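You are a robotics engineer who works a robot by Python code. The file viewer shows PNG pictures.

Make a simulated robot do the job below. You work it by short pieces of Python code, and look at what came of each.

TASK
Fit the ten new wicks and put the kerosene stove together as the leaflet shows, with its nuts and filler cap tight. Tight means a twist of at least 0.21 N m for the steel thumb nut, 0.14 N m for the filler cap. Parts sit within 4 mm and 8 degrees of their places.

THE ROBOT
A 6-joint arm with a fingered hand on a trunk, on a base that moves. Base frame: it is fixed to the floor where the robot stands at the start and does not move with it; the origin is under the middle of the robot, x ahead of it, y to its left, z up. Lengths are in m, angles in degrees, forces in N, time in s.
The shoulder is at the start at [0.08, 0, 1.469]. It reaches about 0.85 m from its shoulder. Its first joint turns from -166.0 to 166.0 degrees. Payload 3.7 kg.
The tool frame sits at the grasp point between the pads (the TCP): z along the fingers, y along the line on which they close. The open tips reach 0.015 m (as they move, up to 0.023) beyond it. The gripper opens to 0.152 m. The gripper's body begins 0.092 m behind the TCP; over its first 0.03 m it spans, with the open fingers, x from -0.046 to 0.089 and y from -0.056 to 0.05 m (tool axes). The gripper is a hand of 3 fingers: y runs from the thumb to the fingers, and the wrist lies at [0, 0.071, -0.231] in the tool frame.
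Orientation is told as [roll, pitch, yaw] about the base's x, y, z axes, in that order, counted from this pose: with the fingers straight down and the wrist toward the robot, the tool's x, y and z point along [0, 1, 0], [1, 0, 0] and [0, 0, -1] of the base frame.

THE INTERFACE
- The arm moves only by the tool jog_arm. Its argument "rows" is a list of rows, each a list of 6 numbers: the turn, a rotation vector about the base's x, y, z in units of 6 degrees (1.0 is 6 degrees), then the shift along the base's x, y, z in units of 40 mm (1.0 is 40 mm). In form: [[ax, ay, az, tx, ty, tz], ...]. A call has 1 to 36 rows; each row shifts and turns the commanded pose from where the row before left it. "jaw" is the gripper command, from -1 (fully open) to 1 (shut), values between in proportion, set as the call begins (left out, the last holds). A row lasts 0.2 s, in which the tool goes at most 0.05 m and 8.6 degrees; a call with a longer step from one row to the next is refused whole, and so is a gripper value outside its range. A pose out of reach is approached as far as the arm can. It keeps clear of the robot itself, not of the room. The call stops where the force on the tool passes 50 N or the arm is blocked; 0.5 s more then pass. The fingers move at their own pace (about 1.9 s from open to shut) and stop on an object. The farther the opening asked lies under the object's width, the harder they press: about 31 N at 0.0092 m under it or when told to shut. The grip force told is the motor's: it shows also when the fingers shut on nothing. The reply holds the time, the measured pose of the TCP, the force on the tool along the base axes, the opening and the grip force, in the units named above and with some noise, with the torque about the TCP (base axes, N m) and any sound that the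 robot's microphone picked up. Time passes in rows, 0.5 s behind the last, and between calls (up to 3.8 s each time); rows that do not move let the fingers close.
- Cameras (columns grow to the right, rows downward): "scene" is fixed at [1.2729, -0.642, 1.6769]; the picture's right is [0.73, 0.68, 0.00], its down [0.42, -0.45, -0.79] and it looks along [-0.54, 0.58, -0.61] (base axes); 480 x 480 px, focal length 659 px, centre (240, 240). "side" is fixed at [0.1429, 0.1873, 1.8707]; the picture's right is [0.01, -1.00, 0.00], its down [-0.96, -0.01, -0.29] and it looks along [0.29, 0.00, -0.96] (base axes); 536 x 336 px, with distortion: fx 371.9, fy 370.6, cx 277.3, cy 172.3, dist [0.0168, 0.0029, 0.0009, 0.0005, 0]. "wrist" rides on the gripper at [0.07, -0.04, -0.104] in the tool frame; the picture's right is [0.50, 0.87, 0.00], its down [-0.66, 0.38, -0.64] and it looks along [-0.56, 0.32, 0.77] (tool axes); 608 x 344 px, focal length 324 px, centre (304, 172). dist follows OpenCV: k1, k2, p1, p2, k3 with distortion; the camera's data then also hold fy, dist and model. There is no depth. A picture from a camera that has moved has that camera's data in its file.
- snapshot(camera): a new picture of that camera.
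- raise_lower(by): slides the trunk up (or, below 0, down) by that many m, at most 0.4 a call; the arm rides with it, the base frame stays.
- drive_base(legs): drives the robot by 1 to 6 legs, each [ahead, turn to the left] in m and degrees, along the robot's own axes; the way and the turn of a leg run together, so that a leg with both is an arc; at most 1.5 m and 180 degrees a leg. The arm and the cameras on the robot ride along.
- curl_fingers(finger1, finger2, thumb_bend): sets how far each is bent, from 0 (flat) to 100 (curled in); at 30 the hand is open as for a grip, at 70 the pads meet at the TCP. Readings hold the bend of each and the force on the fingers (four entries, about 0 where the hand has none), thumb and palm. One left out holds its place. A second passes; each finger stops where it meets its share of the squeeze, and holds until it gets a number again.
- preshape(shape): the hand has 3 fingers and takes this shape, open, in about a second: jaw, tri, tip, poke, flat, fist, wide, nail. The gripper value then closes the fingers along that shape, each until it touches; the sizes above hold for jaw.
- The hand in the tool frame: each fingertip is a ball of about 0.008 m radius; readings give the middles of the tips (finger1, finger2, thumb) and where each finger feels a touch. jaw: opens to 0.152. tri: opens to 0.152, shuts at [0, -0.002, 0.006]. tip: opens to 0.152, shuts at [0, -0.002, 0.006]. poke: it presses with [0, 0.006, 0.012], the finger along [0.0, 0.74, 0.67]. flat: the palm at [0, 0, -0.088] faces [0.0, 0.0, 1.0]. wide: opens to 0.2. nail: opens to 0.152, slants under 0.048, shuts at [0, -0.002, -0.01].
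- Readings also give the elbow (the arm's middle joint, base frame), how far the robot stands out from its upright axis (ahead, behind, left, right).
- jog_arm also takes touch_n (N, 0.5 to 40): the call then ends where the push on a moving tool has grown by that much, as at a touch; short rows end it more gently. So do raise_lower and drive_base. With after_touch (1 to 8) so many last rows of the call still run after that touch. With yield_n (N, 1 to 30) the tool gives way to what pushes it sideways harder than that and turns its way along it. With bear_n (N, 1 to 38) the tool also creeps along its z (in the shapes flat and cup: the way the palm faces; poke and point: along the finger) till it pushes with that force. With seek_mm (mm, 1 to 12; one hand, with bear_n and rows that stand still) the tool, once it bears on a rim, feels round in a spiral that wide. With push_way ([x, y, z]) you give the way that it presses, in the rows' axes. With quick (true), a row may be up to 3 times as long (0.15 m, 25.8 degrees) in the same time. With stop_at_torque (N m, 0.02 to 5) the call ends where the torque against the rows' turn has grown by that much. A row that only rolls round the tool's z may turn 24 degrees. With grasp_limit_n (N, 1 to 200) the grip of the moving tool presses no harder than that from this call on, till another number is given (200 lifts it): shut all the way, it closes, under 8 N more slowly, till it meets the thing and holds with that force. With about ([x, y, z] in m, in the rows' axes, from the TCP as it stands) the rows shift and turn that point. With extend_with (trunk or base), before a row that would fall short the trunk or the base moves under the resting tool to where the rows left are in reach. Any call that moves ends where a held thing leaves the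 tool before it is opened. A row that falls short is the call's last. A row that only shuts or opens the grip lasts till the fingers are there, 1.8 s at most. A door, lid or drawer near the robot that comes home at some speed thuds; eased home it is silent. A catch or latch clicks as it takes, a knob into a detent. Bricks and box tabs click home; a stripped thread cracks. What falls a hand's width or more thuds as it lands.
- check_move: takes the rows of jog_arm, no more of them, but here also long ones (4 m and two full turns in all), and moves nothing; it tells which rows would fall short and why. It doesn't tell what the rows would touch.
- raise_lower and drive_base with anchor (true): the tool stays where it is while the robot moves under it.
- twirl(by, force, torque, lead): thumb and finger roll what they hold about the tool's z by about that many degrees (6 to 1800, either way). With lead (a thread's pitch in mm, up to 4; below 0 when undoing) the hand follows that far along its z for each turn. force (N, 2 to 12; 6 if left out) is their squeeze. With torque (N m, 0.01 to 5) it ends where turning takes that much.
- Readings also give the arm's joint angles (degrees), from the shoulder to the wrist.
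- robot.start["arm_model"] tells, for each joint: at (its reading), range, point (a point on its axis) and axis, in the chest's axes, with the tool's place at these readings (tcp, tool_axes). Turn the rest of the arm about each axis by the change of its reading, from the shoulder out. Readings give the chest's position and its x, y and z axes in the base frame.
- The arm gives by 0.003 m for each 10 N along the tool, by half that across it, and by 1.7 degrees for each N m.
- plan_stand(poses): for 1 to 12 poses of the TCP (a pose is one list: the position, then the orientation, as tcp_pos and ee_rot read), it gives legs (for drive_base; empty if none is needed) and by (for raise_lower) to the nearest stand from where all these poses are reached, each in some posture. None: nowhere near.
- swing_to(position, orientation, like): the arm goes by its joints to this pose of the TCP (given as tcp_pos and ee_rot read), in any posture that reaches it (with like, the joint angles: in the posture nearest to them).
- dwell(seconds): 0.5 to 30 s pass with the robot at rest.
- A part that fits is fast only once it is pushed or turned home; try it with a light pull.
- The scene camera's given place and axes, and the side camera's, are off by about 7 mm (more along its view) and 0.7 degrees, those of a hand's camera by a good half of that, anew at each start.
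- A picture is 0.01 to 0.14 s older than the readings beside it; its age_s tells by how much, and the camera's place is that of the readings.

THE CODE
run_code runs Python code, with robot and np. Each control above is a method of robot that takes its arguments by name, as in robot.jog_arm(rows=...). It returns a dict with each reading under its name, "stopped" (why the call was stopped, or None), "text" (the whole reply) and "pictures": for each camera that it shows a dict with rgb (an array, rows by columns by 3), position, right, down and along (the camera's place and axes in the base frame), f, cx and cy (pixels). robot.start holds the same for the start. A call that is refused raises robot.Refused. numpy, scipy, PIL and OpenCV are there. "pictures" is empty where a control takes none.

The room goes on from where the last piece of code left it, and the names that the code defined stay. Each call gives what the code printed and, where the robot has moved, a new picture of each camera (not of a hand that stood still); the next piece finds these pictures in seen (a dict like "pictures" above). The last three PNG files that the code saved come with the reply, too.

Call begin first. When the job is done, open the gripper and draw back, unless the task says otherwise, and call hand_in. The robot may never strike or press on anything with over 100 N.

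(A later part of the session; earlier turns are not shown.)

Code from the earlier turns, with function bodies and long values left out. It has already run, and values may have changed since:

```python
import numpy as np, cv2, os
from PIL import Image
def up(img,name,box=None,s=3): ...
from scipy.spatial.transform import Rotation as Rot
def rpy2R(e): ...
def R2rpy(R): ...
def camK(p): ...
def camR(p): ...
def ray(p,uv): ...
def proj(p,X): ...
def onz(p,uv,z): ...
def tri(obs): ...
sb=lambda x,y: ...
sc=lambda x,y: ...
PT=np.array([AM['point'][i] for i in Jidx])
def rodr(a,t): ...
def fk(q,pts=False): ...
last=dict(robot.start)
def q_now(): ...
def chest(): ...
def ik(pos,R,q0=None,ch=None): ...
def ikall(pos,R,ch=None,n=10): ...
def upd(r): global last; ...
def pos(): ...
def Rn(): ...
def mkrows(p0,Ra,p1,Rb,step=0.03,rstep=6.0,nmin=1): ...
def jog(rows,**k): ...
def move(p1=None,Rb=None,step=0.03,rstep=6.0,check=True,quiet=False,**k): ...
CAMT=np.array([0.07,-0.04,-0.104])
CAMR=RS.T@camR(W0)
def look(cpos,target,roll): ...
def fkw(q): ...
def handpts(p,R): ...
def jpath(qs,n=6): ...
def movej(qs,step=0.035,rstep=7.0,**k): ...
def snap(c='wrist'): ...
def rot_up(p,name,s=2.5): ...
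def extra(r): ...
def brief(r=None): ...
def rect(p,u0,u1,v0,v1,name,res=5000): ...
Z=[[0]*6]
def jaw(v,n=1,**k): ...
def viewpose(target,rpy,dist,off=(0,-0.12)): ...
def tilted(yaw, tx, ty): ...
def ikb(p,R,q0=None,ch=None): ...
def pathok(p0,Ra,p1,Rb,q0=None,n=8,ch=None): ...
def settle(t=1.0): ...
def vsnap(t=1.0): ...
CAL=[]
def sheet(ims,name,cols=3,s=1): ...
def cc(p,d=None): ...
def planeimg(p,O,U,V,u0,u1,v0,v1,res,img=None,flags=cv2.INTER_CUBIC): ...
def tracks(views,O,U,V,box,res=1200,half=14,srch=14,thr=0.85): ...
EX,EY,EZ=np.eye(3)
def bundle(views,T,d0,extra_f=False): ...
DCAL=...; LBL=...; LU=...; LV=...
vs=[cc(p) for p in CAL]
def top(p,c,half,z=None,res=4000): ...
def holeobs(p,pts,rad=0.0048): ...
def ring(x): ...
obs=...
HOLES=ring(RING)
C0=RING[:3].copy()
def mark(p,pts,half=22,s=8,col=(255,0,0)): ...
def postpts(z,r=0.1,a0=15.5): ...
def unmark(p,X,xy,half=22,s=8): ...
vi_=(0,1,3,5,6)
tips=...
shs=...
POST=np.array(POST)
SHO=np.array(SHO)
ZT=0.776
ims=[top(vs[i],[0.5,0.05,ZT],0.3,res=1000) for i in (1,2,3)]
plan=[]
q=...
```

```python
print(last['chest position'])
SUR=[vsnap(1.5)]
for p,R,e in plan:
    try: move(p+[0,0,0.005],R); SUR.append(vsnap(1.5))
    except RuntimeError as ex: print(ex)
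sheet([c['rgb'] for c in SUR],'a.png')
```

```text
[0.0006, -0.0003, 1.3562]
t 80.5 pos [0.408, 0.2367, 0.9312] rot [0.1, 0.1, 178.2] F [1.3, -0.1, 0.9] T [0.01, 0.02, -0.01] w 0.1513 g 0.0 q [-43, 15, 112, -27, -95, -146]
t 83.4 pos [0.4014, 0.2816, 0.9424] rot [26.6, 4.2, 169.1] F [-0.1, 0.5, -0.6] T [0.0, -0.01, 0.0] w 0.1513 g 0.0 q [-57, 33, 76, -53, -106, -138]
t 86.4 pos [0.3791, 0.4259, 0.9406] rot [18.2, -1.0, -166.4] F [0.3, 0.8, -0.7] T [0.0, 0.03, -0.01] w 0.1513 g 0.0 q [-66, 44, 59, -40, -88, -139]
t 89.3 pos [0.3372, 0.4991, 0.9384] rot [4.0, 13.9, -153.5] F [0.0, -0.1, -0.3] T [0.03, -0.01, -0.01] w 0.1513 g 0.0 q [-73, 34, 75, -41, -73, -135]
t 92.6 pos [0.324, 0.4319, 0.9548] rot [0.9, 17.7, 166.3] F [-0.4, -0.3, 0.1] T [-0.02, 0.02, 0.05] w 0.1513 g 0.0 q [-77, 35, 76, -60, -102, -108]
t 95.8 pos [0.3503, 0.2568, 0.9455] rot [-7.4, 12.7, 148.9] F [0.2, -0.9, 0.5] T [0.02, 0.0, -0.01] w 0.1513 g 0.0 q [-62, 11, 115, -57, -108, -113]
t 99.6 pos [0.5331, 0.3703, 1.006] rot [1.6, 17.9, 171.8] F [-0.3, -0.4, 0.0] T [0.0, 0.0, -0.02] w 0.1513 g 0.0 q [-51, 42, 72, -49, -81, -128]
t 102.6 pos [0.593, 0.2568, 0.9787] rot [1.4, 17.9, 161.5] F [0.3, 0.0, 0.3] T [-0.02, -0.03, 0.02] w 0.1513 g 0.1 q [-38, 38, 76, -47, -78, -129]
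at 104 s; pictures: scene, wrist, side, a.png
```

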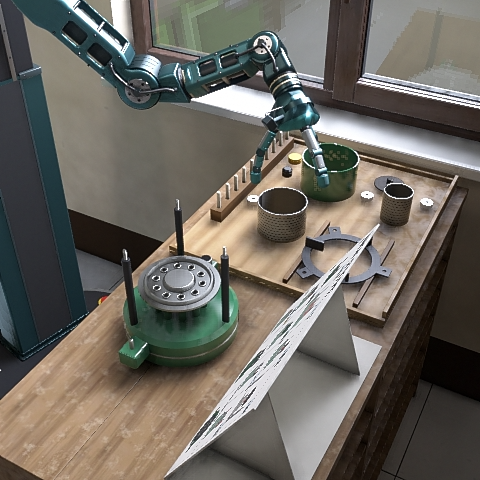

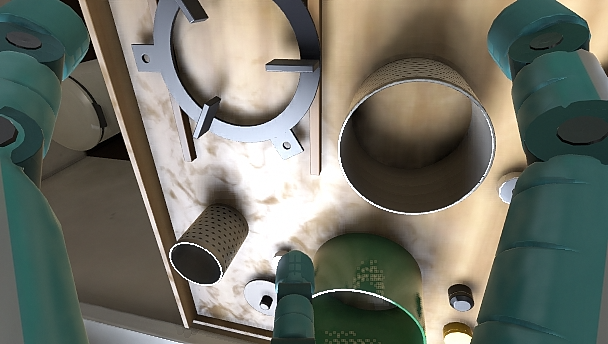

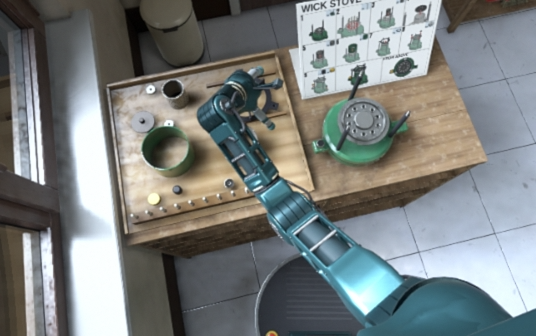

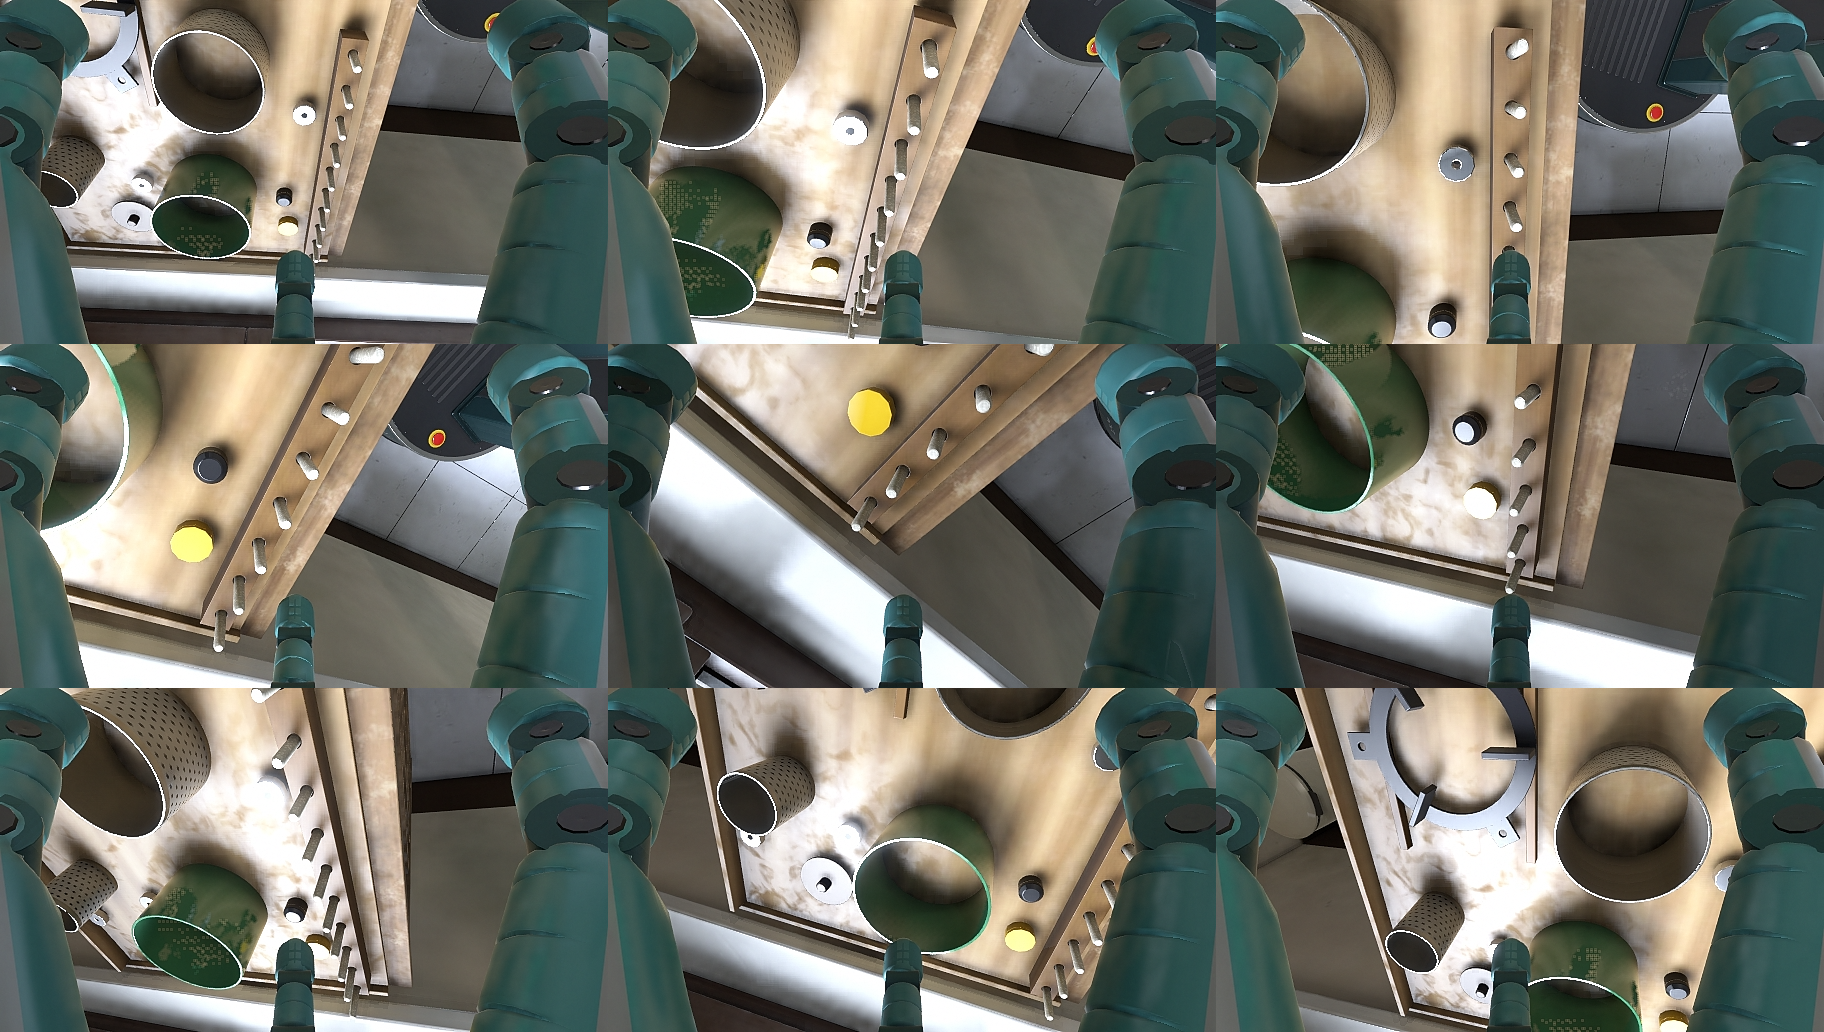

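```python
ss=[cc(p) for p in SUR]
a,e=tri([(ss[0],(356,69)),(ss[1],(323,73)),(ss[2],(300,51))]);print(a,e)
b,e=tri([(ss[3],(219,304)),(ss[4],(249,184)),(ss[5],(293,246))]);print(b,e)
WT=np.array([a+(b-a)*k/9 for k in range(10)])
sel={0:(0,1,2),1:(0,1,2,6),2:(1,2,6),3:(1,2,3,6),4:(1,3,6),5:(3,5,6),6:(3,4,5),7:(3,4,5),8:(3,4,5),9:(3,4,5,7)}
ims=[];idx=[]
for k in range(10):
    for i in sel[k]: ims+=mark(ss[i],[WT[k]],14,8); idx.append((k,i))
sheet(ims,'a.png',7); print(idx)
up(SUR[4]['rgb'],'b.png',(220,0,460,210),5)
```

```text
[0.3946 0.23   0.8494] [0.0015, 0.0012, 0.0026]
[0.3066 0.5772 0.8578] [0.0017, 0.0016, 0.0005]
[(0, 0), (0, 1), (0, 2), (1, 0), (1, 1), (1, 2), (1, 6), (2, 1), (2, 2), (2, 6), (3, 1), (3, 2), (3, 3), (3, 6), (4, 1), (4, 3), (4, 6), (5, 3), (5, 5), (5, 6), (6, 3), (6, 4), (6, 5), (7, 3), (7, 4), (7, 5), (8, 3), (8, 4), (8, 5), (9, 3), (9, 4), (9, 5), (9, 7)]
at 104 s; pictures: a.png, b.png
```

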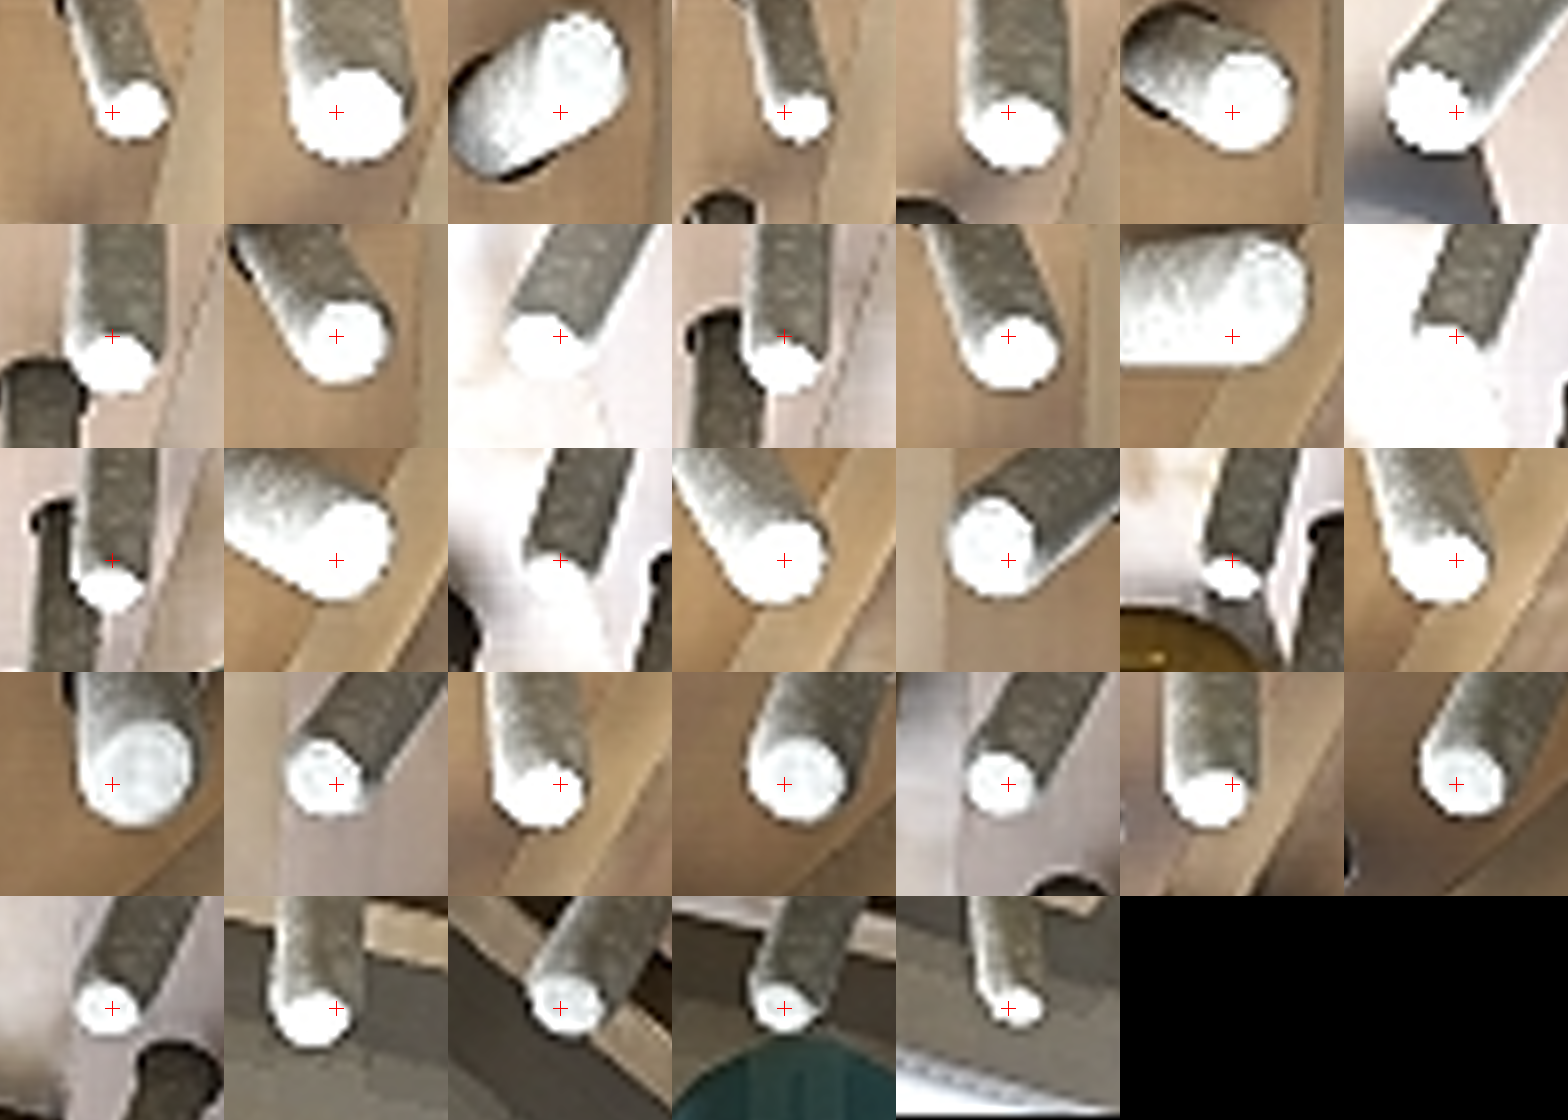

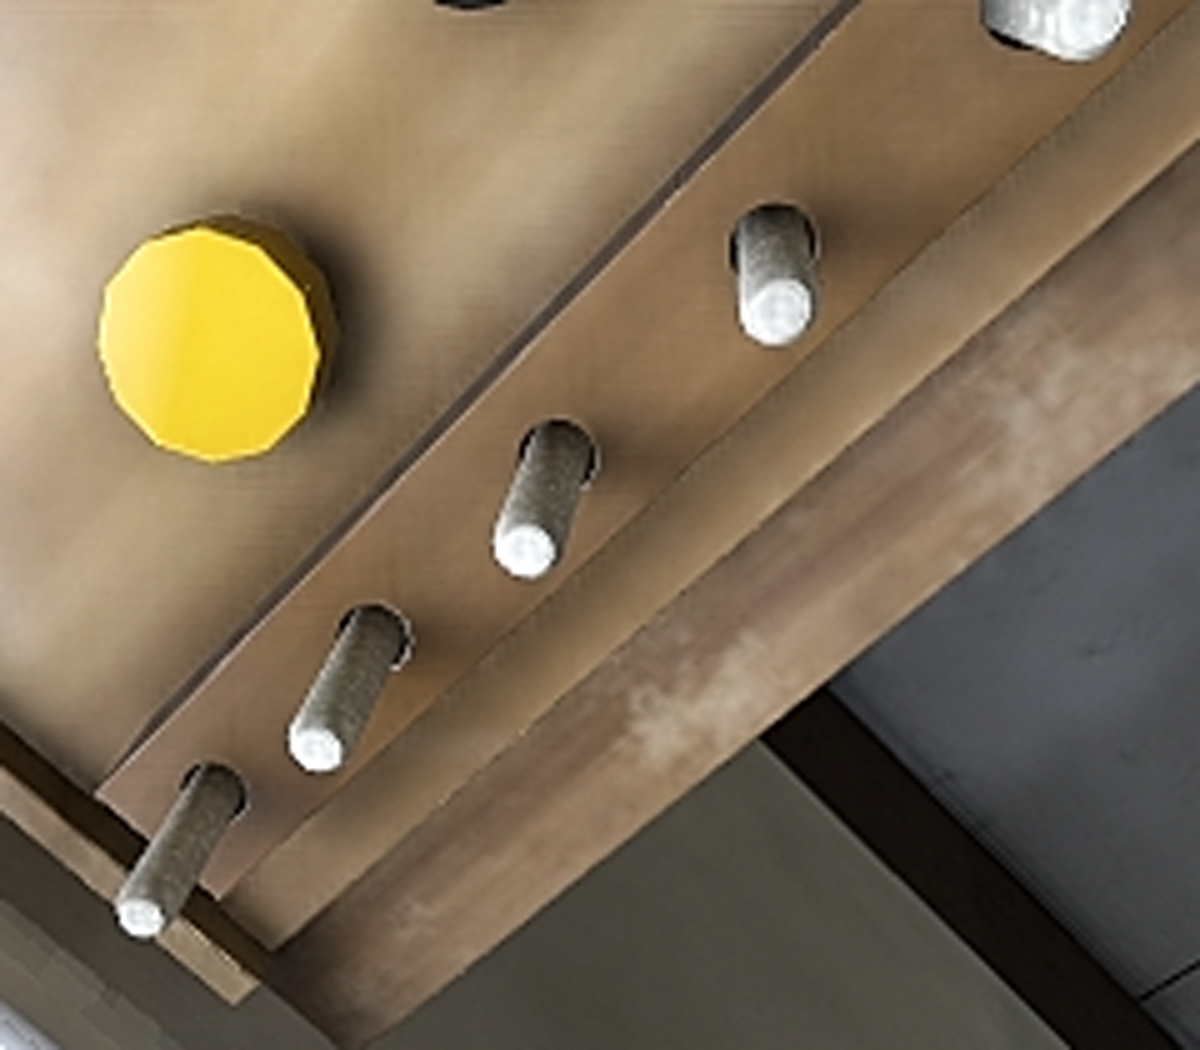

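```python
cl=[(132,110),(352,117),(582,62),(801,117),(1015,134),(1243,102),(1428,110),
(116,365),(344,343),(547,346),(782,366),(1013,353),(1260,291),(1449,350),
(108,590),(347,548),(556,583),(782,561),(993,545),(1231,579),(1445,568),
(141,772),(323,778),(543,794),(799,779),(1000,783),(1211,800),(1467,781),
(107,1007),(314,1019),(567,1005),(782,1006),(1014,1007)]
W2=[]
for k in range(10):
    X,e=tri([(ss[i],unmark(ss[i],WT[k],xy,14,8)) for (kk,i),xy in zip(idx,cl) if kk==k]);W2.append(X);print(k,X,e)
W2=np.array(W2);print(np.diff(W2,axis=0))
# rack top: corner
print(onz(ss[4],(220+96/5,795/5),0.809),onz(ss[3],(201,277),0.809),onz(ss[4],(220+214/5,793/5),0.809),onz(ss[4],(220+374/5,640/5),0.809),onz(ss[4],(220+558/5,458/5),0.809))
```

```text
0 [0.3949 0.227  0.8565] [0.0005, 0.0005, 0.0]
1 [0.3849 0.2666 0.8559] [0.001, 0.0004, 0.0008, 0.0006]
2 [0.375  0.3064 0.8554] [0.0005, 0.0003, 0.0006]
3 [0.3659 0.3443 0.8571] [0.0005, 0.0009, 0.0015, 0.0012]
4 [0.3558 0.3837 0.8572] [0.0005, 0.0009, 0.0008]
5 [0.3462 0.4223 0.8567] [0.0007, 0.001, 0.0011]
6 [0.3368 0.4603 0.8582] [0.0016, 0.0013, 0.0003]
7 [0.3269 0.4996 0.8575] [0.0016, 0.0013, 0.0003]
8 [0.3169 0.5386 0.8577] [0.0019, 0.0015, 0.0005]
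9 [0.307  0.577  0.8582] [0.0021, 0.0008, 0.0003, 0.001]
[[-0.0099  0.0396 -0.0006]
 [-0.0099  0.0398 -0.0005]
 [-0.0091  0.0379  0.0017]
 [-0.0101  0.0394  0.0001]
 [-0.0096  0.0386 -0.0005]
 [-0.0094  0.0379  0.0015]
 [-0.01    0.0393 -0.0007]
 [-0.0099  0.039   0.0003]
 [-0.01    0.0384  0.0004]]
[0.3138 0.6008 0.809 ] [0.3139 0.6024 0.809 ] [0.304  0.5813 0.809 ] [0.3139 0.5406 0.809 ] [0.3245 0.4998 0.809 ]
at 104 s; pictures: none, as the robot has not moved
```

```python
ALL=CAL+SUR
va=[cc(p) for p in ALL]
T1=tracks(va[:9],LBL,LU,LV,(-0.02,0.44,-0.02,0.31))
T3=tracks(va,np.array([0,0,0.784]),EX,EY,(0.25,0.85,0.0,0.72),thr=0.88,res=1200)
TW=[{9+i:np.array(unmark(ss[i],WT[k],xy,14,8)) for (kk,i),xy in zip(idx,cl) if kk==k} for k in range(10)]
TH=[{j:o[k] for j,o in enumerate(obs)} for k in range(10)]
T=T1+T3
r,e,X,ti,vi=bundle(ALL,T,DCAL)
bad=set(ti[np.linalg.norm(e,axis=1)>2.0])|{i for i in range(len(T1),len(T)) if abs(X[i,2]-0.782)>0.009}
T=[T[i] for i in range(len(T)) if i not in bad]; print(len(T1),len(T3),len(T))
TT=T+TW*3+TH
for ef in (False,True):
    r,e,X,ti,vi=bundle(ALL,TT,DCAL,ef)
    print(r.x[:3]*1000,np.degrees(r.x[3:6]),r.x[6:],e.std()); print([(int((vi==j).sum()),np.round(e[vi==j].mean(0),2).tolist()) for j in range(len(ALL))])
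    print(X[len(T):len(T)+10],X[-10:].mean(0))
```

```text
122 409 250
[5.0298 0.8665 5.5377] [-0.3113  0.3758  0.1267] [] 0.4070705200631452
[(139, [-0.22, 0.62]), (103, [0.32, -0.31]), (129, [-0.22, 0.13]), (102, [0.2, -0.18]), (138, [0.05, 0.06]), (184, [-0.27, 0.16]), (177, [0.11, 0.01]), (150, [0.1, -0.03]), (163, [0.08, -0.37]), (53, [-0.33, -0.23]), (37, [0.24, -0.25]), (26, [-0.03, 0.07]), (33, [0.76, -0.02]), (19, [-1.32, -0.07]), (26, [0.17, 0.1]), (44, [0.06, 0.02]), (43, [0.43, 0.03]), (62, [-0.06, -0.03])]
[[0.3945 0.2271 0.8563]
 [0.3846 0.2666 0.8551]
 [0.3748 0.3056 0.8547]
 [0.3656 0.344  0.8553]
 [0.3557 0.3834 0.8556]
 [0.3462 0.4221 0.8554]
 [0.3366 0.4601 0.8564]
 [0.3268 0.499  0.8559]
 [0.3172 0.5377 0.8564]
 [0.3073 0.577  0.8559]] [ 0.5813 -0.0655  0.8924]
[5.2858 1.2662 8.0354] [-0.2552  0.3585  0.1285] [-0.006] 0.3952382099068966
[(139, [-0.19, 0.6]), (103, [0.29, -0.31]), (129, [-0.19, 0.16]), (102, [0.15, -0.22]), (138, [0.01, 0.03]), (184, [-0.32, 0.13]), (177, [0.09, -0.0]), (150, [0.08, -0.03]), (163, [0.12, -0.32]), (53, [-0.24, -0.12]), (37, [0.24, -0.26]), (26, [0.01, 0.14]), (33, [0.64, -0.03]), (19, [-1.31, -0.3]), (26, [0.29, -0.01]), (44, [0.13, -0.0]), (43, [0.39, 0.01]), (62, [-0.12, 0.1])]
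[[0.3941 0.2277 0.8559]
 [0.3843 0.2669 0.855 ]
 [0.3745 0.3058 0.8547]
 [0.3652 0.3443 0.855 ]
 [0.3554 0.3836 0.8554]
 [0.3459 0.4224 0.8552]
 [0.3362 0.4604 0.8563]
 [0.3265 0.4991 0.8559]
 [0.3169 0.5375 0.8565]
 [0.3071 0.577  0.8556]] [ 0.5811 -0.0653  0.8926]
at 104 s; pictures: none, as the robot has not moved
```

```python
r,e,X,ti,vi=bundle(ALL,TT,DCAL); DCAL=r.x.copy()
Wl=X[len(T):len(T)+10]; k_=np.arange(10); co=np.polyfit(k_,Wl,1); WT=np.outer(k_,co[0])+co[1]; WT[:,2]=0.8558; print(WT)
Rc0=np.array([[0.50,0.866,0],[-0.663,0.383,-0.643],[-0.557,0.321,0.766]]).T; u_,s_,v_=np.linalg.svd(Rc0);CAMR=u_@v_
def toolcam():
    return cc(dict(position=CAMT,right=CAMR[:,0],down=CAMR[:,1],along=CAMR[:,2],f=324.3,cx=304.,cy=172.))
tc=toolcam()
# finger 1 plane
er=np.array([0.866,0.5,0]);en=np.array([0.5,-0.866,0])
for nm,uv in [('j2 shut',(416,156)),('j3 shut',(342,120)),('j2 w15',(572/1.3,195/1.3)),('j3 w15',(466/1.3,147/1.3)),('j2 open',(583,130)),('j3 open',(549,40)),('nail j2',(652/1.3,(621-447)/1.3)),('nail j3',(497/1.3,(597-447)/1.3))]:
    o,v=ray(tc,uv);t=(0.010-o@en)/(v@en);Xp=o+t*v;print(nm,round(Xp@er,4),round(Xp[2],4))
for tz in (1.47,1.40,1.33,1.28):
    ch=(np.array([0,0,tz]),np.eye(3)); out=[]
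    for p,y in [(WT[0],195),(WT[5],205),(WT[9],220),(WT[0]+[0,0,0.2],190),(C0+[0,0,0.2],140),(C0+[0.043,0,0.03],130)]:
        q,e=ikb(p,rpy2R([0,0,y]),np.array([-30,30,80,-30,-80,-140.]),ch); out.append((np.round(q).astype(int).tolist(),round(e,3)))
    print(tz,out)
```

```text
[[0.3944 0.2277 0.8558]
 [0.3847 0.2665 0.8558]
 [0.3751 0.3053 0.8558]
 [0.3654 0.3441 0.8558]
 [0.3558 0.3829 0.8558]
 [0.3461 0.4217 0.8558]
 [0.3364 0.4604 0.8558]
 [0.3268 0.4992 0.8558]
 [0.3171 0.538  0.8558]
 [0.3075 0.5768 0.8558]]
j2 shut 0.0429 -0.0401
j3 shut 0.0268 -0.0107
j2 w15 0.0481 -0.0413
j3 w15 0.0324 -0.0112
j2 open 0.071 -0.0507
j3 open 0.0821 -0.019
nail j2 0.0602 -0.0438
nail j3 0.0389 -0.0182
1.47 [([-40, 5, 82, -20, -52, -147], 0.0), ([-63, 30, 45, -33, -46, -125], 0.0), ([-71, 47, 13, -48, -24, -110], 0.292), ([-41, 12, 118, -20, -94, -157], 0.0), ([2, 33, 92, -23, -91, -150], 0.0), ([1, 41, 39, -35, -56, -117], 0.0)]
1.4 [([-40, 4, 98, -17, -67, -153], 0.0), ([-63, 25, 68, -26, -62, -136], 0.0), ([-72, 54, 13, -37, -32, -123], 0.133), ([-41, 20, 125, -21, -108, -162], 0.0), ([2, 39, 97, -24, -102, -155], 0.0), ([1, 38, 60, -31, -72, -128], 0.0)]
1.33 [([-40, 7, 111, -16, -81, -157], 0.0), ([-63, 26, 82, -24, -76, -143], 0.0), ([-72, 60, 13, -30, -42, -131], 0.012), ([-42, 27, 130, -24, -115, -167], 0.108), ([2, 47, 99, -25, -111, -159], 0.0), ([1, 39, 72, -29, -84, -135], 0.0)]
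1.28 [([-40, 11, 118, -16, -91, -160], 0.0), ([-63, 28, 89, -23, -84, -147], 0.0), ([-72, 54, 39, -23, -60, -142], 0.0), ([-45, 30, 132, -30, -115, -171], 0.246), ([2, 54, 98, -26, -115, -162], 0.026), ([1, 42, 78, -29, -91, -139], 0.0)]
at 104 s; pictures: none, as the robot has not moved
```

```python
FD=[np.array([0.866,0.5,0]),np.array([-0.866,0.5,0]),np.array([0,-1.,0])]
def handmodel(w):
    rt=w/2+0.008; pts=[];
    j3=np.array([min(rt+0.018,0.35*0+0.022+0.72*rt),-0.011-0.1*max(0,rt-0.02)]); j2=np.array([0.041+0.37*rt,-0.041-0.11*rt]); j1=np.array([0.040,-0.097])
    ch=[np.array([rt,0.006]),j3,j2,j1]; rad=[0.009,0.012,0.014,0.014]
    for d in FD:
        for i in range(3):
            for s in np.linspace(0,1,6):
                a=ch[i]*(1-s)+ch[i+1]*s; pts.append(np.r_[d*a[0]+EZ*a[1],rad[i]*(1-s)+rad[i+1]*s])
    for a in np.arange(0,360,20): pts.append([0.042*np.cos(np.radians(a)),0.042*np.sin(np.radians(a)),-0.10,0.012])
    pts.append([0,0,-0.10,0.012])
    for s in np.linspace(0.5,1,4): pts.append(np.r_[np.array([0.075,-0.043,0])*s+[0,0,-0.112],0.018])
    return np.array(pts)
def cyl_d(Pw,c,r,z0,z1):
    dr=np.hypot(Pw[:,0]-c[0],Pw[:,1]-c[1])-r; dz=np.maximum(Pw[:,2]-z1,z0-Pw[:,2])
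    return np.where((dr<0)&(dz<0),np.maximum(dr,dz),np.hypot(np.maximum(dr,0),np.maximum(dz,0)))
def postclear(p,R,w):
    H=handmodel(w);Pw=H[:,:3]@R.T+p
    return min(min((cyl_d(Pw,c,0.007,0.8,0.985)-H[:,3]).min(),(cyl_d(Pw,c,0.003,0.8,1.005)-H[:,3]).min()) for c in POST)
for k in range(10):
    print(k,[(y,int(1000*min(postclear(HOLES[k]+[0,0,h],rpy2R([0,0,y]),0.02) for h in (0.028,0.05,0.08)))) for y in range(100,160,8)])
def goto(p1,Rb=None,tol=0.0004,n=3,**k):
    Rb=Rn() if Rb is None else Rb; p1=np.array(p1,float)
    r=move(p1,Rb,quiet=True,**k)
    if r['stopped'] or extra(r): brief(); 
    if r['stopped']: return False
    for i in range(n+1):
        settle(0.6)
        if np.linalg.norm(pos()-p1)<tol and np.degrees(Rot.from_matrix(Rb@Rn().T).magnitude())<0.25 or i==n: break
        jog(mkrows(pos(),Rn(),p1,Rb))
    print('  goto err mm',np.round((pos()-p1)*1000,1),'it',i)
    return True
def W2J(w): return 1-2*w/0.152
upd(robot.preshape(shape='tip')); jaw(W2J(0.026))
move([0.42,0.23,0.96],rpy2R([0,0,195]))
upd(robot.raise_lower(by=1.38-last['chest position'][2],anchor=True))
goto(WT[0]+[0,0,0.028],rpy2R([0,0,195])); brief()
g=snap(); 
def overlay(p,pts,name,box=(200,20,400,220),s=5,circ=None):
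    im=cv2.resize(np.ascontiguousarray(p['rgb'][box[1]:box[3],box[0]:box[2]]),None,fx=s,fy=s,interpolation=cv2.INTER_CUBIC)
    f=lambda uv:((np.array(uv)-box[:2]+.5)*s-.5)
    for X in pts:
        cv2.drawMarker(im,tuple(np.round(f(proj(p,X)[0])).astype(int).tolist()),(255,0,0),cv2.MARKER_CROSS,12,1)
    for c,rr in circ or []:
        a=np.linspace(0,2*np.pi,73); pp=f(proj(p,np.array(c)+rr*np.c_[np.cos(a),np.sin(a),0*a]))
        cv2.polylines(im,[np.round(pp*16).astype(np.int32)],False,(255,0,255),1,cv2.LINE_AA,4)
    if name: Image.fromarray(im).save(name)
    return im
overlay(cc(g),WT[:3],'a.png',circ=[(x,0.004) for x in WT[:3]]);
```

```text
0 [(100, -8), (108, -2), (116, 4), (124, 7), (132, 8), (140, 7), (148, 8), (156, 7)]
1 [(100, 8), (108, 7), (116, 7), (124, 8), (132, 7), (140, 8), (148, 7), (156, 3)]
2 [(100, 18), (108, 19), (116, 21), (124, 25), (132, 25), (140, 22), (148, 17), (156, 12)]
3 [(100, -6), (108, -2), (116, 3), (124, 9), (132, 11), (140, 11), (148, 11), (156, 12)]
4 [(100, 5), (108, 6), (116, 5), (124, 5), (132, 6), (140, 5), (148, 6), (156, 5)]
5 [(100, 17), (108, 17), (116, 17), (124, 17), (132, 18), (140, 16), (148, 10), (156, 5)]
6 [(100, 0), (108, 2), (116, 6), (124, 11), (132, 17), (140, 17), (148, 12), (156, 9)]
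7 [(100, -3), (108, 3), (116, 5), (124, 5), (132, 5), (140, 6), (148, 5), (156, 5)]
8 [(100, 11), (108, 10), (116, 9), (124, 10), (132, 11), (140, 11), (148, 8), (156, 1)]
9 [(100, 10), (108, 9), (116, 10), (124, 16), (132, 23), (140, 25), (148, 24), (156, 20)]
t 109.6 pos [0.4188, 0.2293, 0.9622] rot [-0.2, 0.0, -164.8] F [0.0, -0.2, -0.8] T [-0.03, -0.01, -0.05] w 0.0257 g 0.0 q [-38, 16, 117, -14, -96, -164]
  goto err mm [-0.4 -1.9  0.3] it 3
t 115.9 pos [0.394, 0.2258, 0.8841] rot [0.3, 0.2, -164.8] F [1.0, -0.1, 0.2] T [0.01, -0.03, 0.0] w 0.0257 g 0.0 q [-40, 6, 108, -17, -77, -156] mean force: [0.0, -0.15, 0.11]
at 116 s; pictures: scene, wrist, side, a.png
```

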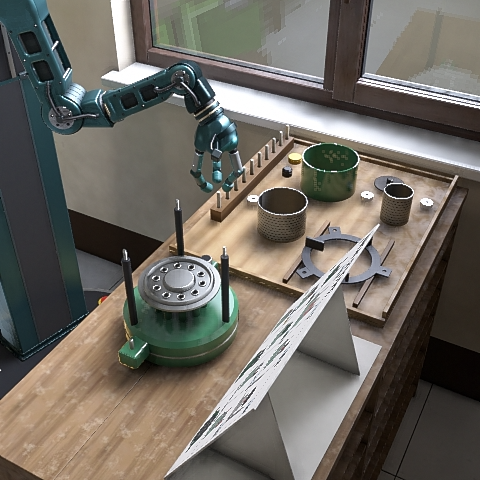

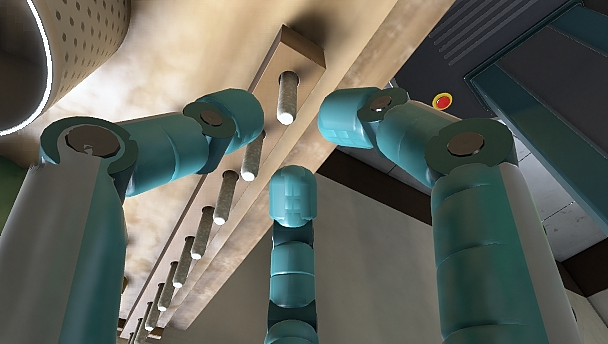

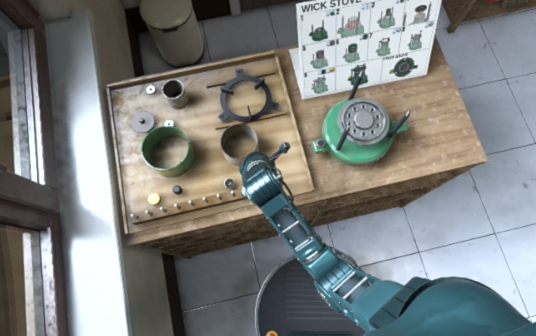

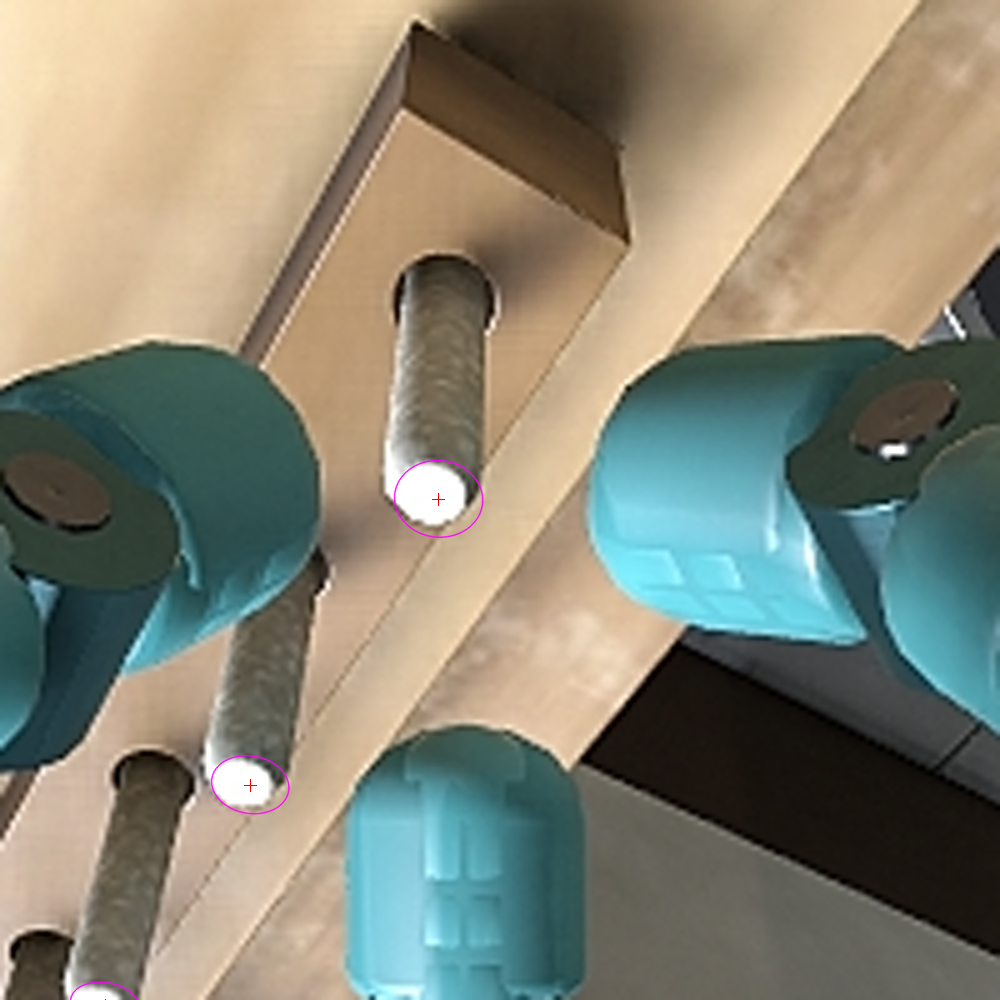

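```python
p0=pos().copy()
def st(d,n=1,z=0,**k):
    return jog([np.r_[0,0,0,np.array(d)/n/0.04]]*n+Z*z,**k)
cum=np.zeros(3)
for d in [(0,0,0),(0,0,0),(0,.0005,0),(0,.0005,0),(0,.0005,0),(0,.0005,0),(0,.0005,0),(0,-.0005,0),(0,-.0005,0),(0,-.0005,0),(0,-.0005,0),(0.001,0,0),(-0.001,0,0),(0,0,0.001),(0,0,-0.001),(0,.002,0),(0,-.002,0)]:
    st(d); a=pos()-p0; settle(0.5); b=pos()-p0; settle(1.0); cum+=d; print(cum*1000,np.round(a*1000,1),np.round(b*1000,1),np.round((pos()-p0)*1000,1),last['ee_rot'],last['joint angles'],last['chest position'][2])
```

```text
[0. 0. 0.] [ 0.   0.  -0.1] [0. 0. 0.] [0. 0. 0.] [0.3, 0.2, -164.8] [-40.5, 5.5, 0.0, 108.2, -16.7, -77.0, -156.4] 1.3771
[0. 0. 0.] [0. 0. 0.] [0. 0. 0.] [0. 0. 0.] [0.3, 0.2, -164.8] [-40.5, 5.5, 0.0, 108.2, -16.7, -77.0, -156.4] 1.3771
[0.  0.5 0. ] [0. 0. 0.] [0. 0. 0.] [0. 0. 0.] [0.3, 0.2, -164.8] [-40.5, 5.5, 0.0, 108.2, -16.7, -77.0, -156.4] 1.3771
[0. 1. 0.] [ 0.1  1.5 -0.8] [ 0.1  1.6 -0.8] [ 0.1  1.6 -0.8] [0.3, 0.2, -164.8] [-40.7, 5.7, 0.0, 108.0, -16.8, -77.0, -156.2] 1.3771
[0.  1.5 0. ] [ 0.1  1.6 -0.8] [ 0.1  1.6 -0.8] [ 0.1  1.6 -0.8] [0.3, 0.2, -164.8] [-40.7, 5.7, 0.0, 108.0, -16.8, -77.0, -156.2] 1.3771
[0. 2. 0.] [ 0.1  1.6 -0.8] [ 0.1  1.6 -0.8] [ 0.1  1.6 -0.8] [0.3, 0.2, -164.8] [-40.7, 5.7, 0.0, 108.0, -16.8, -77.0, -156.2] 1.3771
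[0.  2.5 0. ] [ 0.7  1.7 -0.7] [ 0.7  1.7 -0.6] [ 0.7  1.7 -0.7] [0.3, 0.2, -164.8] [-40.7, 5.8, 0.0, 107.7, -16.8, -76.9, -156.2] 1.3771
[0. 2. 0.] [ 0.7  1.7 -0.7] [ 0.7  1.7 -0.7] [ 0.7  1.7 -0.7] [0.3, 0.2, -164.8] [-40.7, 5.8, 0.0, 107.7, -16.8, -76.9, -156.2] 1.3771
[0.  1.5 0. ] [ 0.6  1.9 -0.9] [ 0.5  1.9 -0.9] [ 0.5  1.9 -0.8] [0.3, 0.2, -164.8] [-40.7, 5.7, 0.0, 107.9, -16.8, -76.9, -156.2] 1.3771
[0. 1. 0.] [ 0.5  1.9 -0.8] [ 0.5  1.9 -0.8] [ 0.5  1.9 -0.8] [0.3, 0.2, -164.8] [-40.7, 5.7, 0.0, 107.9, -16.8, -76.9, -156.2] 1.3771
[0.  0.5 0. ] [ 0.7  0.4 -2.1] [ 0.7  0.4 -2.1] [ 0.7  0.4 -2.1] [0.3, 0.2, -164.8] [-40.5, 5.5, 0.0, 108.1, -16.7, -76.9, -156.4] 1.3771
[1.  0.5 0. ] [1.1 0.5 0.2] [1.1 0.5 0.3] [1.1 0.5 0.2] [0.3, 0.2, -164.8] [-40.5, 5.7, 0.0, 107.9, -16.7, -76.9, -156.3] 1.3771
[0.  0.5 0. ] [0.8 1.3 1.4] [0.8 1.3 1.3] [0.8 1.3 1.3] [0.3, 0.2, -164.8] [-40.5, 5.6, 0.0, 108.2, -16.7, -77.1, -156.4] 1.3771
[0.  0.5 1. ] [0.8 1.3 1.3] [0.8 1.3 1.3] [0.8 1.3 1.3] [0.3, 0.2, -164.8] [-40.5, 5.6, 0.0, 108.2, -16.7, -77.1, -156.4] 1.3771
[0.  0.5 0. ] [0.8 1.3 1.3] [0.8 1.3 1.3] [0.8 1.3 1.3] [0.3, 0.2, -164.8] [-40.5, 5.6, 0.0, 108.2, -16.7, -77.1, -156.4] 1.3771
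[0.  2.5 0. ] [-0.5  2.5  0.2] [-0.5  2.5  0.3] [-0.5  2.5  0.3] [0.3, 0.2, -164.8] [-40.8, 5.8, 0.0, 107.9, -16.8, -77.1, -156.1] 1.3771
[0.  0.5 0. ] [-0.4  0.3 -0.6] [-0.5  0.2 -0.6] [-0.4  0.3 -0.6] [0.3, 0.2, -164.8] [-40.5, 5.6, 0.0, 108.1, -16.7, -77.0, -156.4] 1.3771
at 148 s; pictures: scene, wrist, side
```

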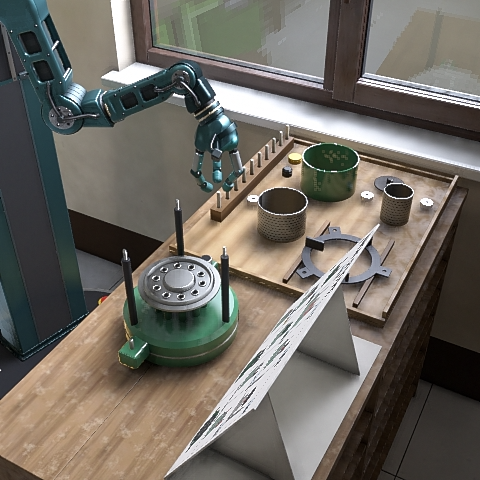

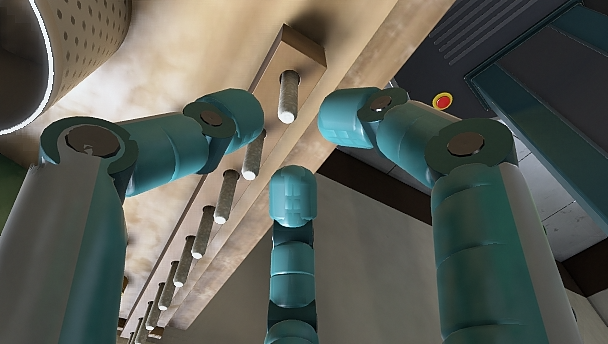

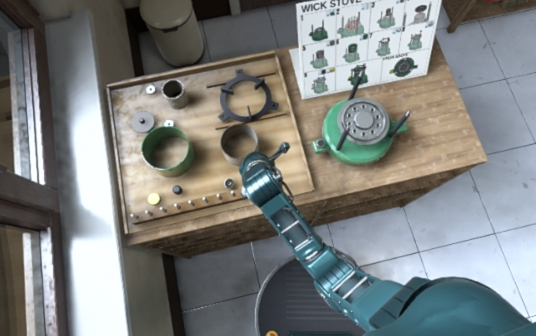

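```python
def fine(p1,Rb=None,tol=0.0005,ztol=0.0015,n=12,gain=0.6,verbose=True):
    p1=np.array(p1,float)
    for i in range(n+1):
        e=p1-pos()
        rv=np.zeros(3) if Rb is None else np.degrees(Rot.from_matrix(Rb@Rn().T).as_rotvec())
        if (np.hypot(*e[:2])<tol and abs(e[2])<ztol and np.linalg.norm(rv)<0.6) or i==n: break
        if np.linalg.norm(rv)<0.45: rv*=0
        d=e*(gain if np.linalg.norm(e)<0.003 else 1.0)
        r=jog([np.r_[rv/6*0.7,d/0.04]]+Z)
        if r['stopped']: brief(); return False
    if verbose: print('  fine err',np.round((pos()-p1)*1000,1),'it',i)
    return i<n
def trunk(by,**k): return upd(robot.raise_lower(by=float(by),**k))
Rg=rpy2R([0,0,195])
fine(WT[0]+[0,0,0.028],Rg)
trunk(0.853-pos()[2],touch_n=3); brief()
a=snap()
jaw(1,3,grasp_limit_n=8); brief(); print(last['fingertips'],last['finger forces'])
b=snap()
Image.fromarray(np.hstack([overlay(cc(x),WT[:1],None,s=4) for x in (a,b)])).save('a.png')
```

```text
fine err [ 0.2 -0.1  0.1] it 4
t 152.4 pos [0.3942, 0.2276, 0.8525] rot [0.3, 0.2, -164.8] F [0.1, -0.2, 0.1] T [-0.02, 0.02, 0.02] w 0.0257 g 0.0 q [-40, 6, 108, -17, -76, -156]
t 153.9 pos [0.3956, 0.2265, 0.852] rot [0.3, 0.2, -164.8] F [2.1, 0.8, 0.3] T [-0.01, 0.0, -0.02] w 0.0031 g 7.9 q [-40, 6, 107, -17, -76, -156] mean force: [0.4, 0.23, 0.4] touch: [[0.0032, 0.0038, 0.0059], [-0.0054, 0.0042, 0.0068], [-0.0011, -0.0016, 0.0073]]
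[[0.0086, 0.0051, 0.0066], [-0.0096, 0.0054, 0.0061], [0.0011, -0.0073, 0.0054]] [6.3, 7.3, 0.1, 0.0, 8.2, 0.0]
at 154 s; pictures: scene, wrist, side, a.png
```

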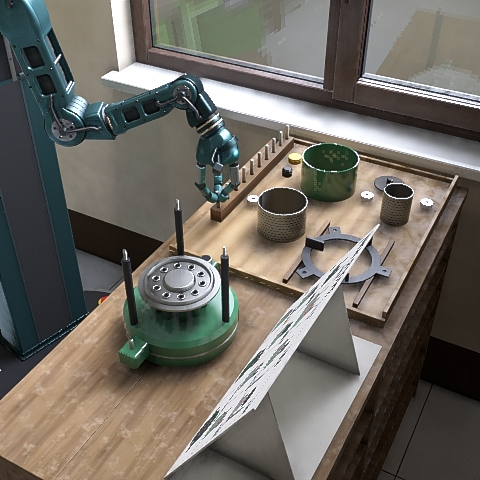

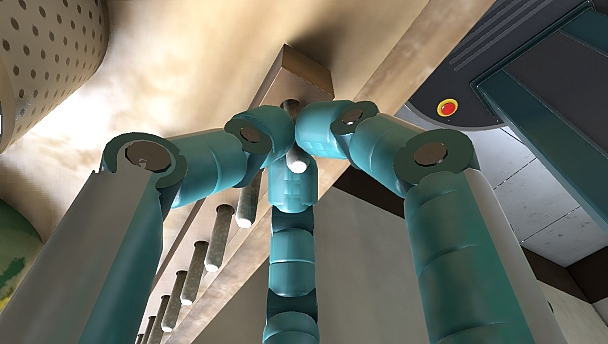

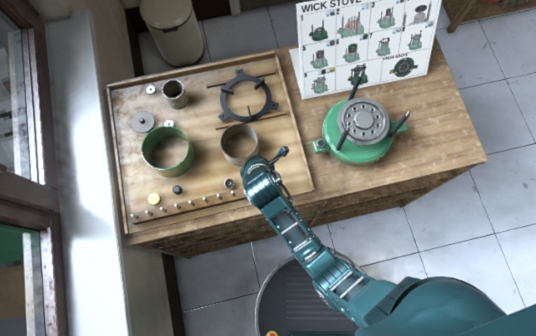

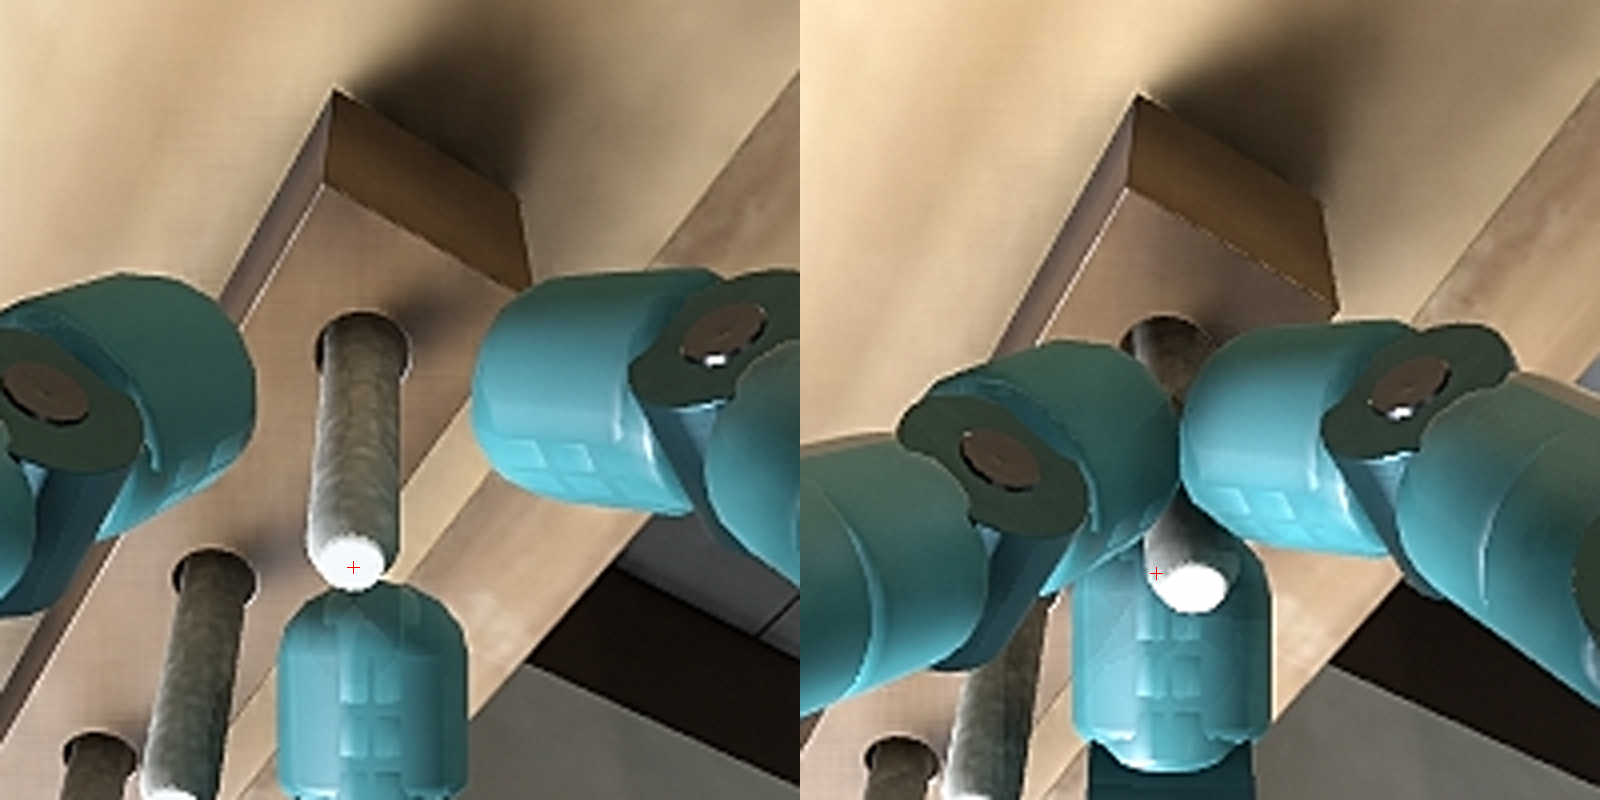

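```python
def toolz(uv,z): 
    o,v=ray(tc,uv); return o+v*(z-o[2])/v[2]
print('top in tool before',toolz((200+353/4-.375,20+565/4-.375),-0.0033),'after',toolz((200+397/4-.375,20+587/4-.375),-0.0038))
jaw(W2J(0.022),2); c=snap()
GOFF=np.array([-0.0003,0.0025,0])
fine(WT[0]-Rg@GOFF+[0,0,0.853-WT[0][2]],Rg,tol=0.0006)
jaw(1,3,grasp_limit_n=8); brief(); print(last['fingertips'],last['finger forces'])
d=snap()
Image.fromarray(np.hstack([overlay(cc(x),WT[:1],None,s=4) for x in (c,d)])).save('a.png')
```

```text
top in tool before [-0.0003  0.0002 -0.0033] after [-0.0002  0.005  -0.0038]
  fine err [0.  0.4 0. ] it 6
t 159.9 pos [0.3967, 0.2283, 0.8529] rot [0.3, 0.2, -164.8] F [0.0, 0.5, -0.1] T [-0.02, -0.01, 0.01] w 0.0064 g 8.3 q [-40, 6, 107, -17, -76, -156] mean force: [-0.11, 0.07, 0.14] touch: [[0.0039, 0.0017, 0.0065], [-0.0032, 0.0021, 0.0058], [0.0011, -0.0053, 0.0059]]
[[0.0094, 0.0051, 0.0062], [-0.0082, 0.0052, 0.0058], [0.0001, -0.0109, 0.006]] [6.8, 6.6, 0.0, 0.1, 6.2, 0.0]
at 160 s; pictures: scene, wrist, side, a.png
```

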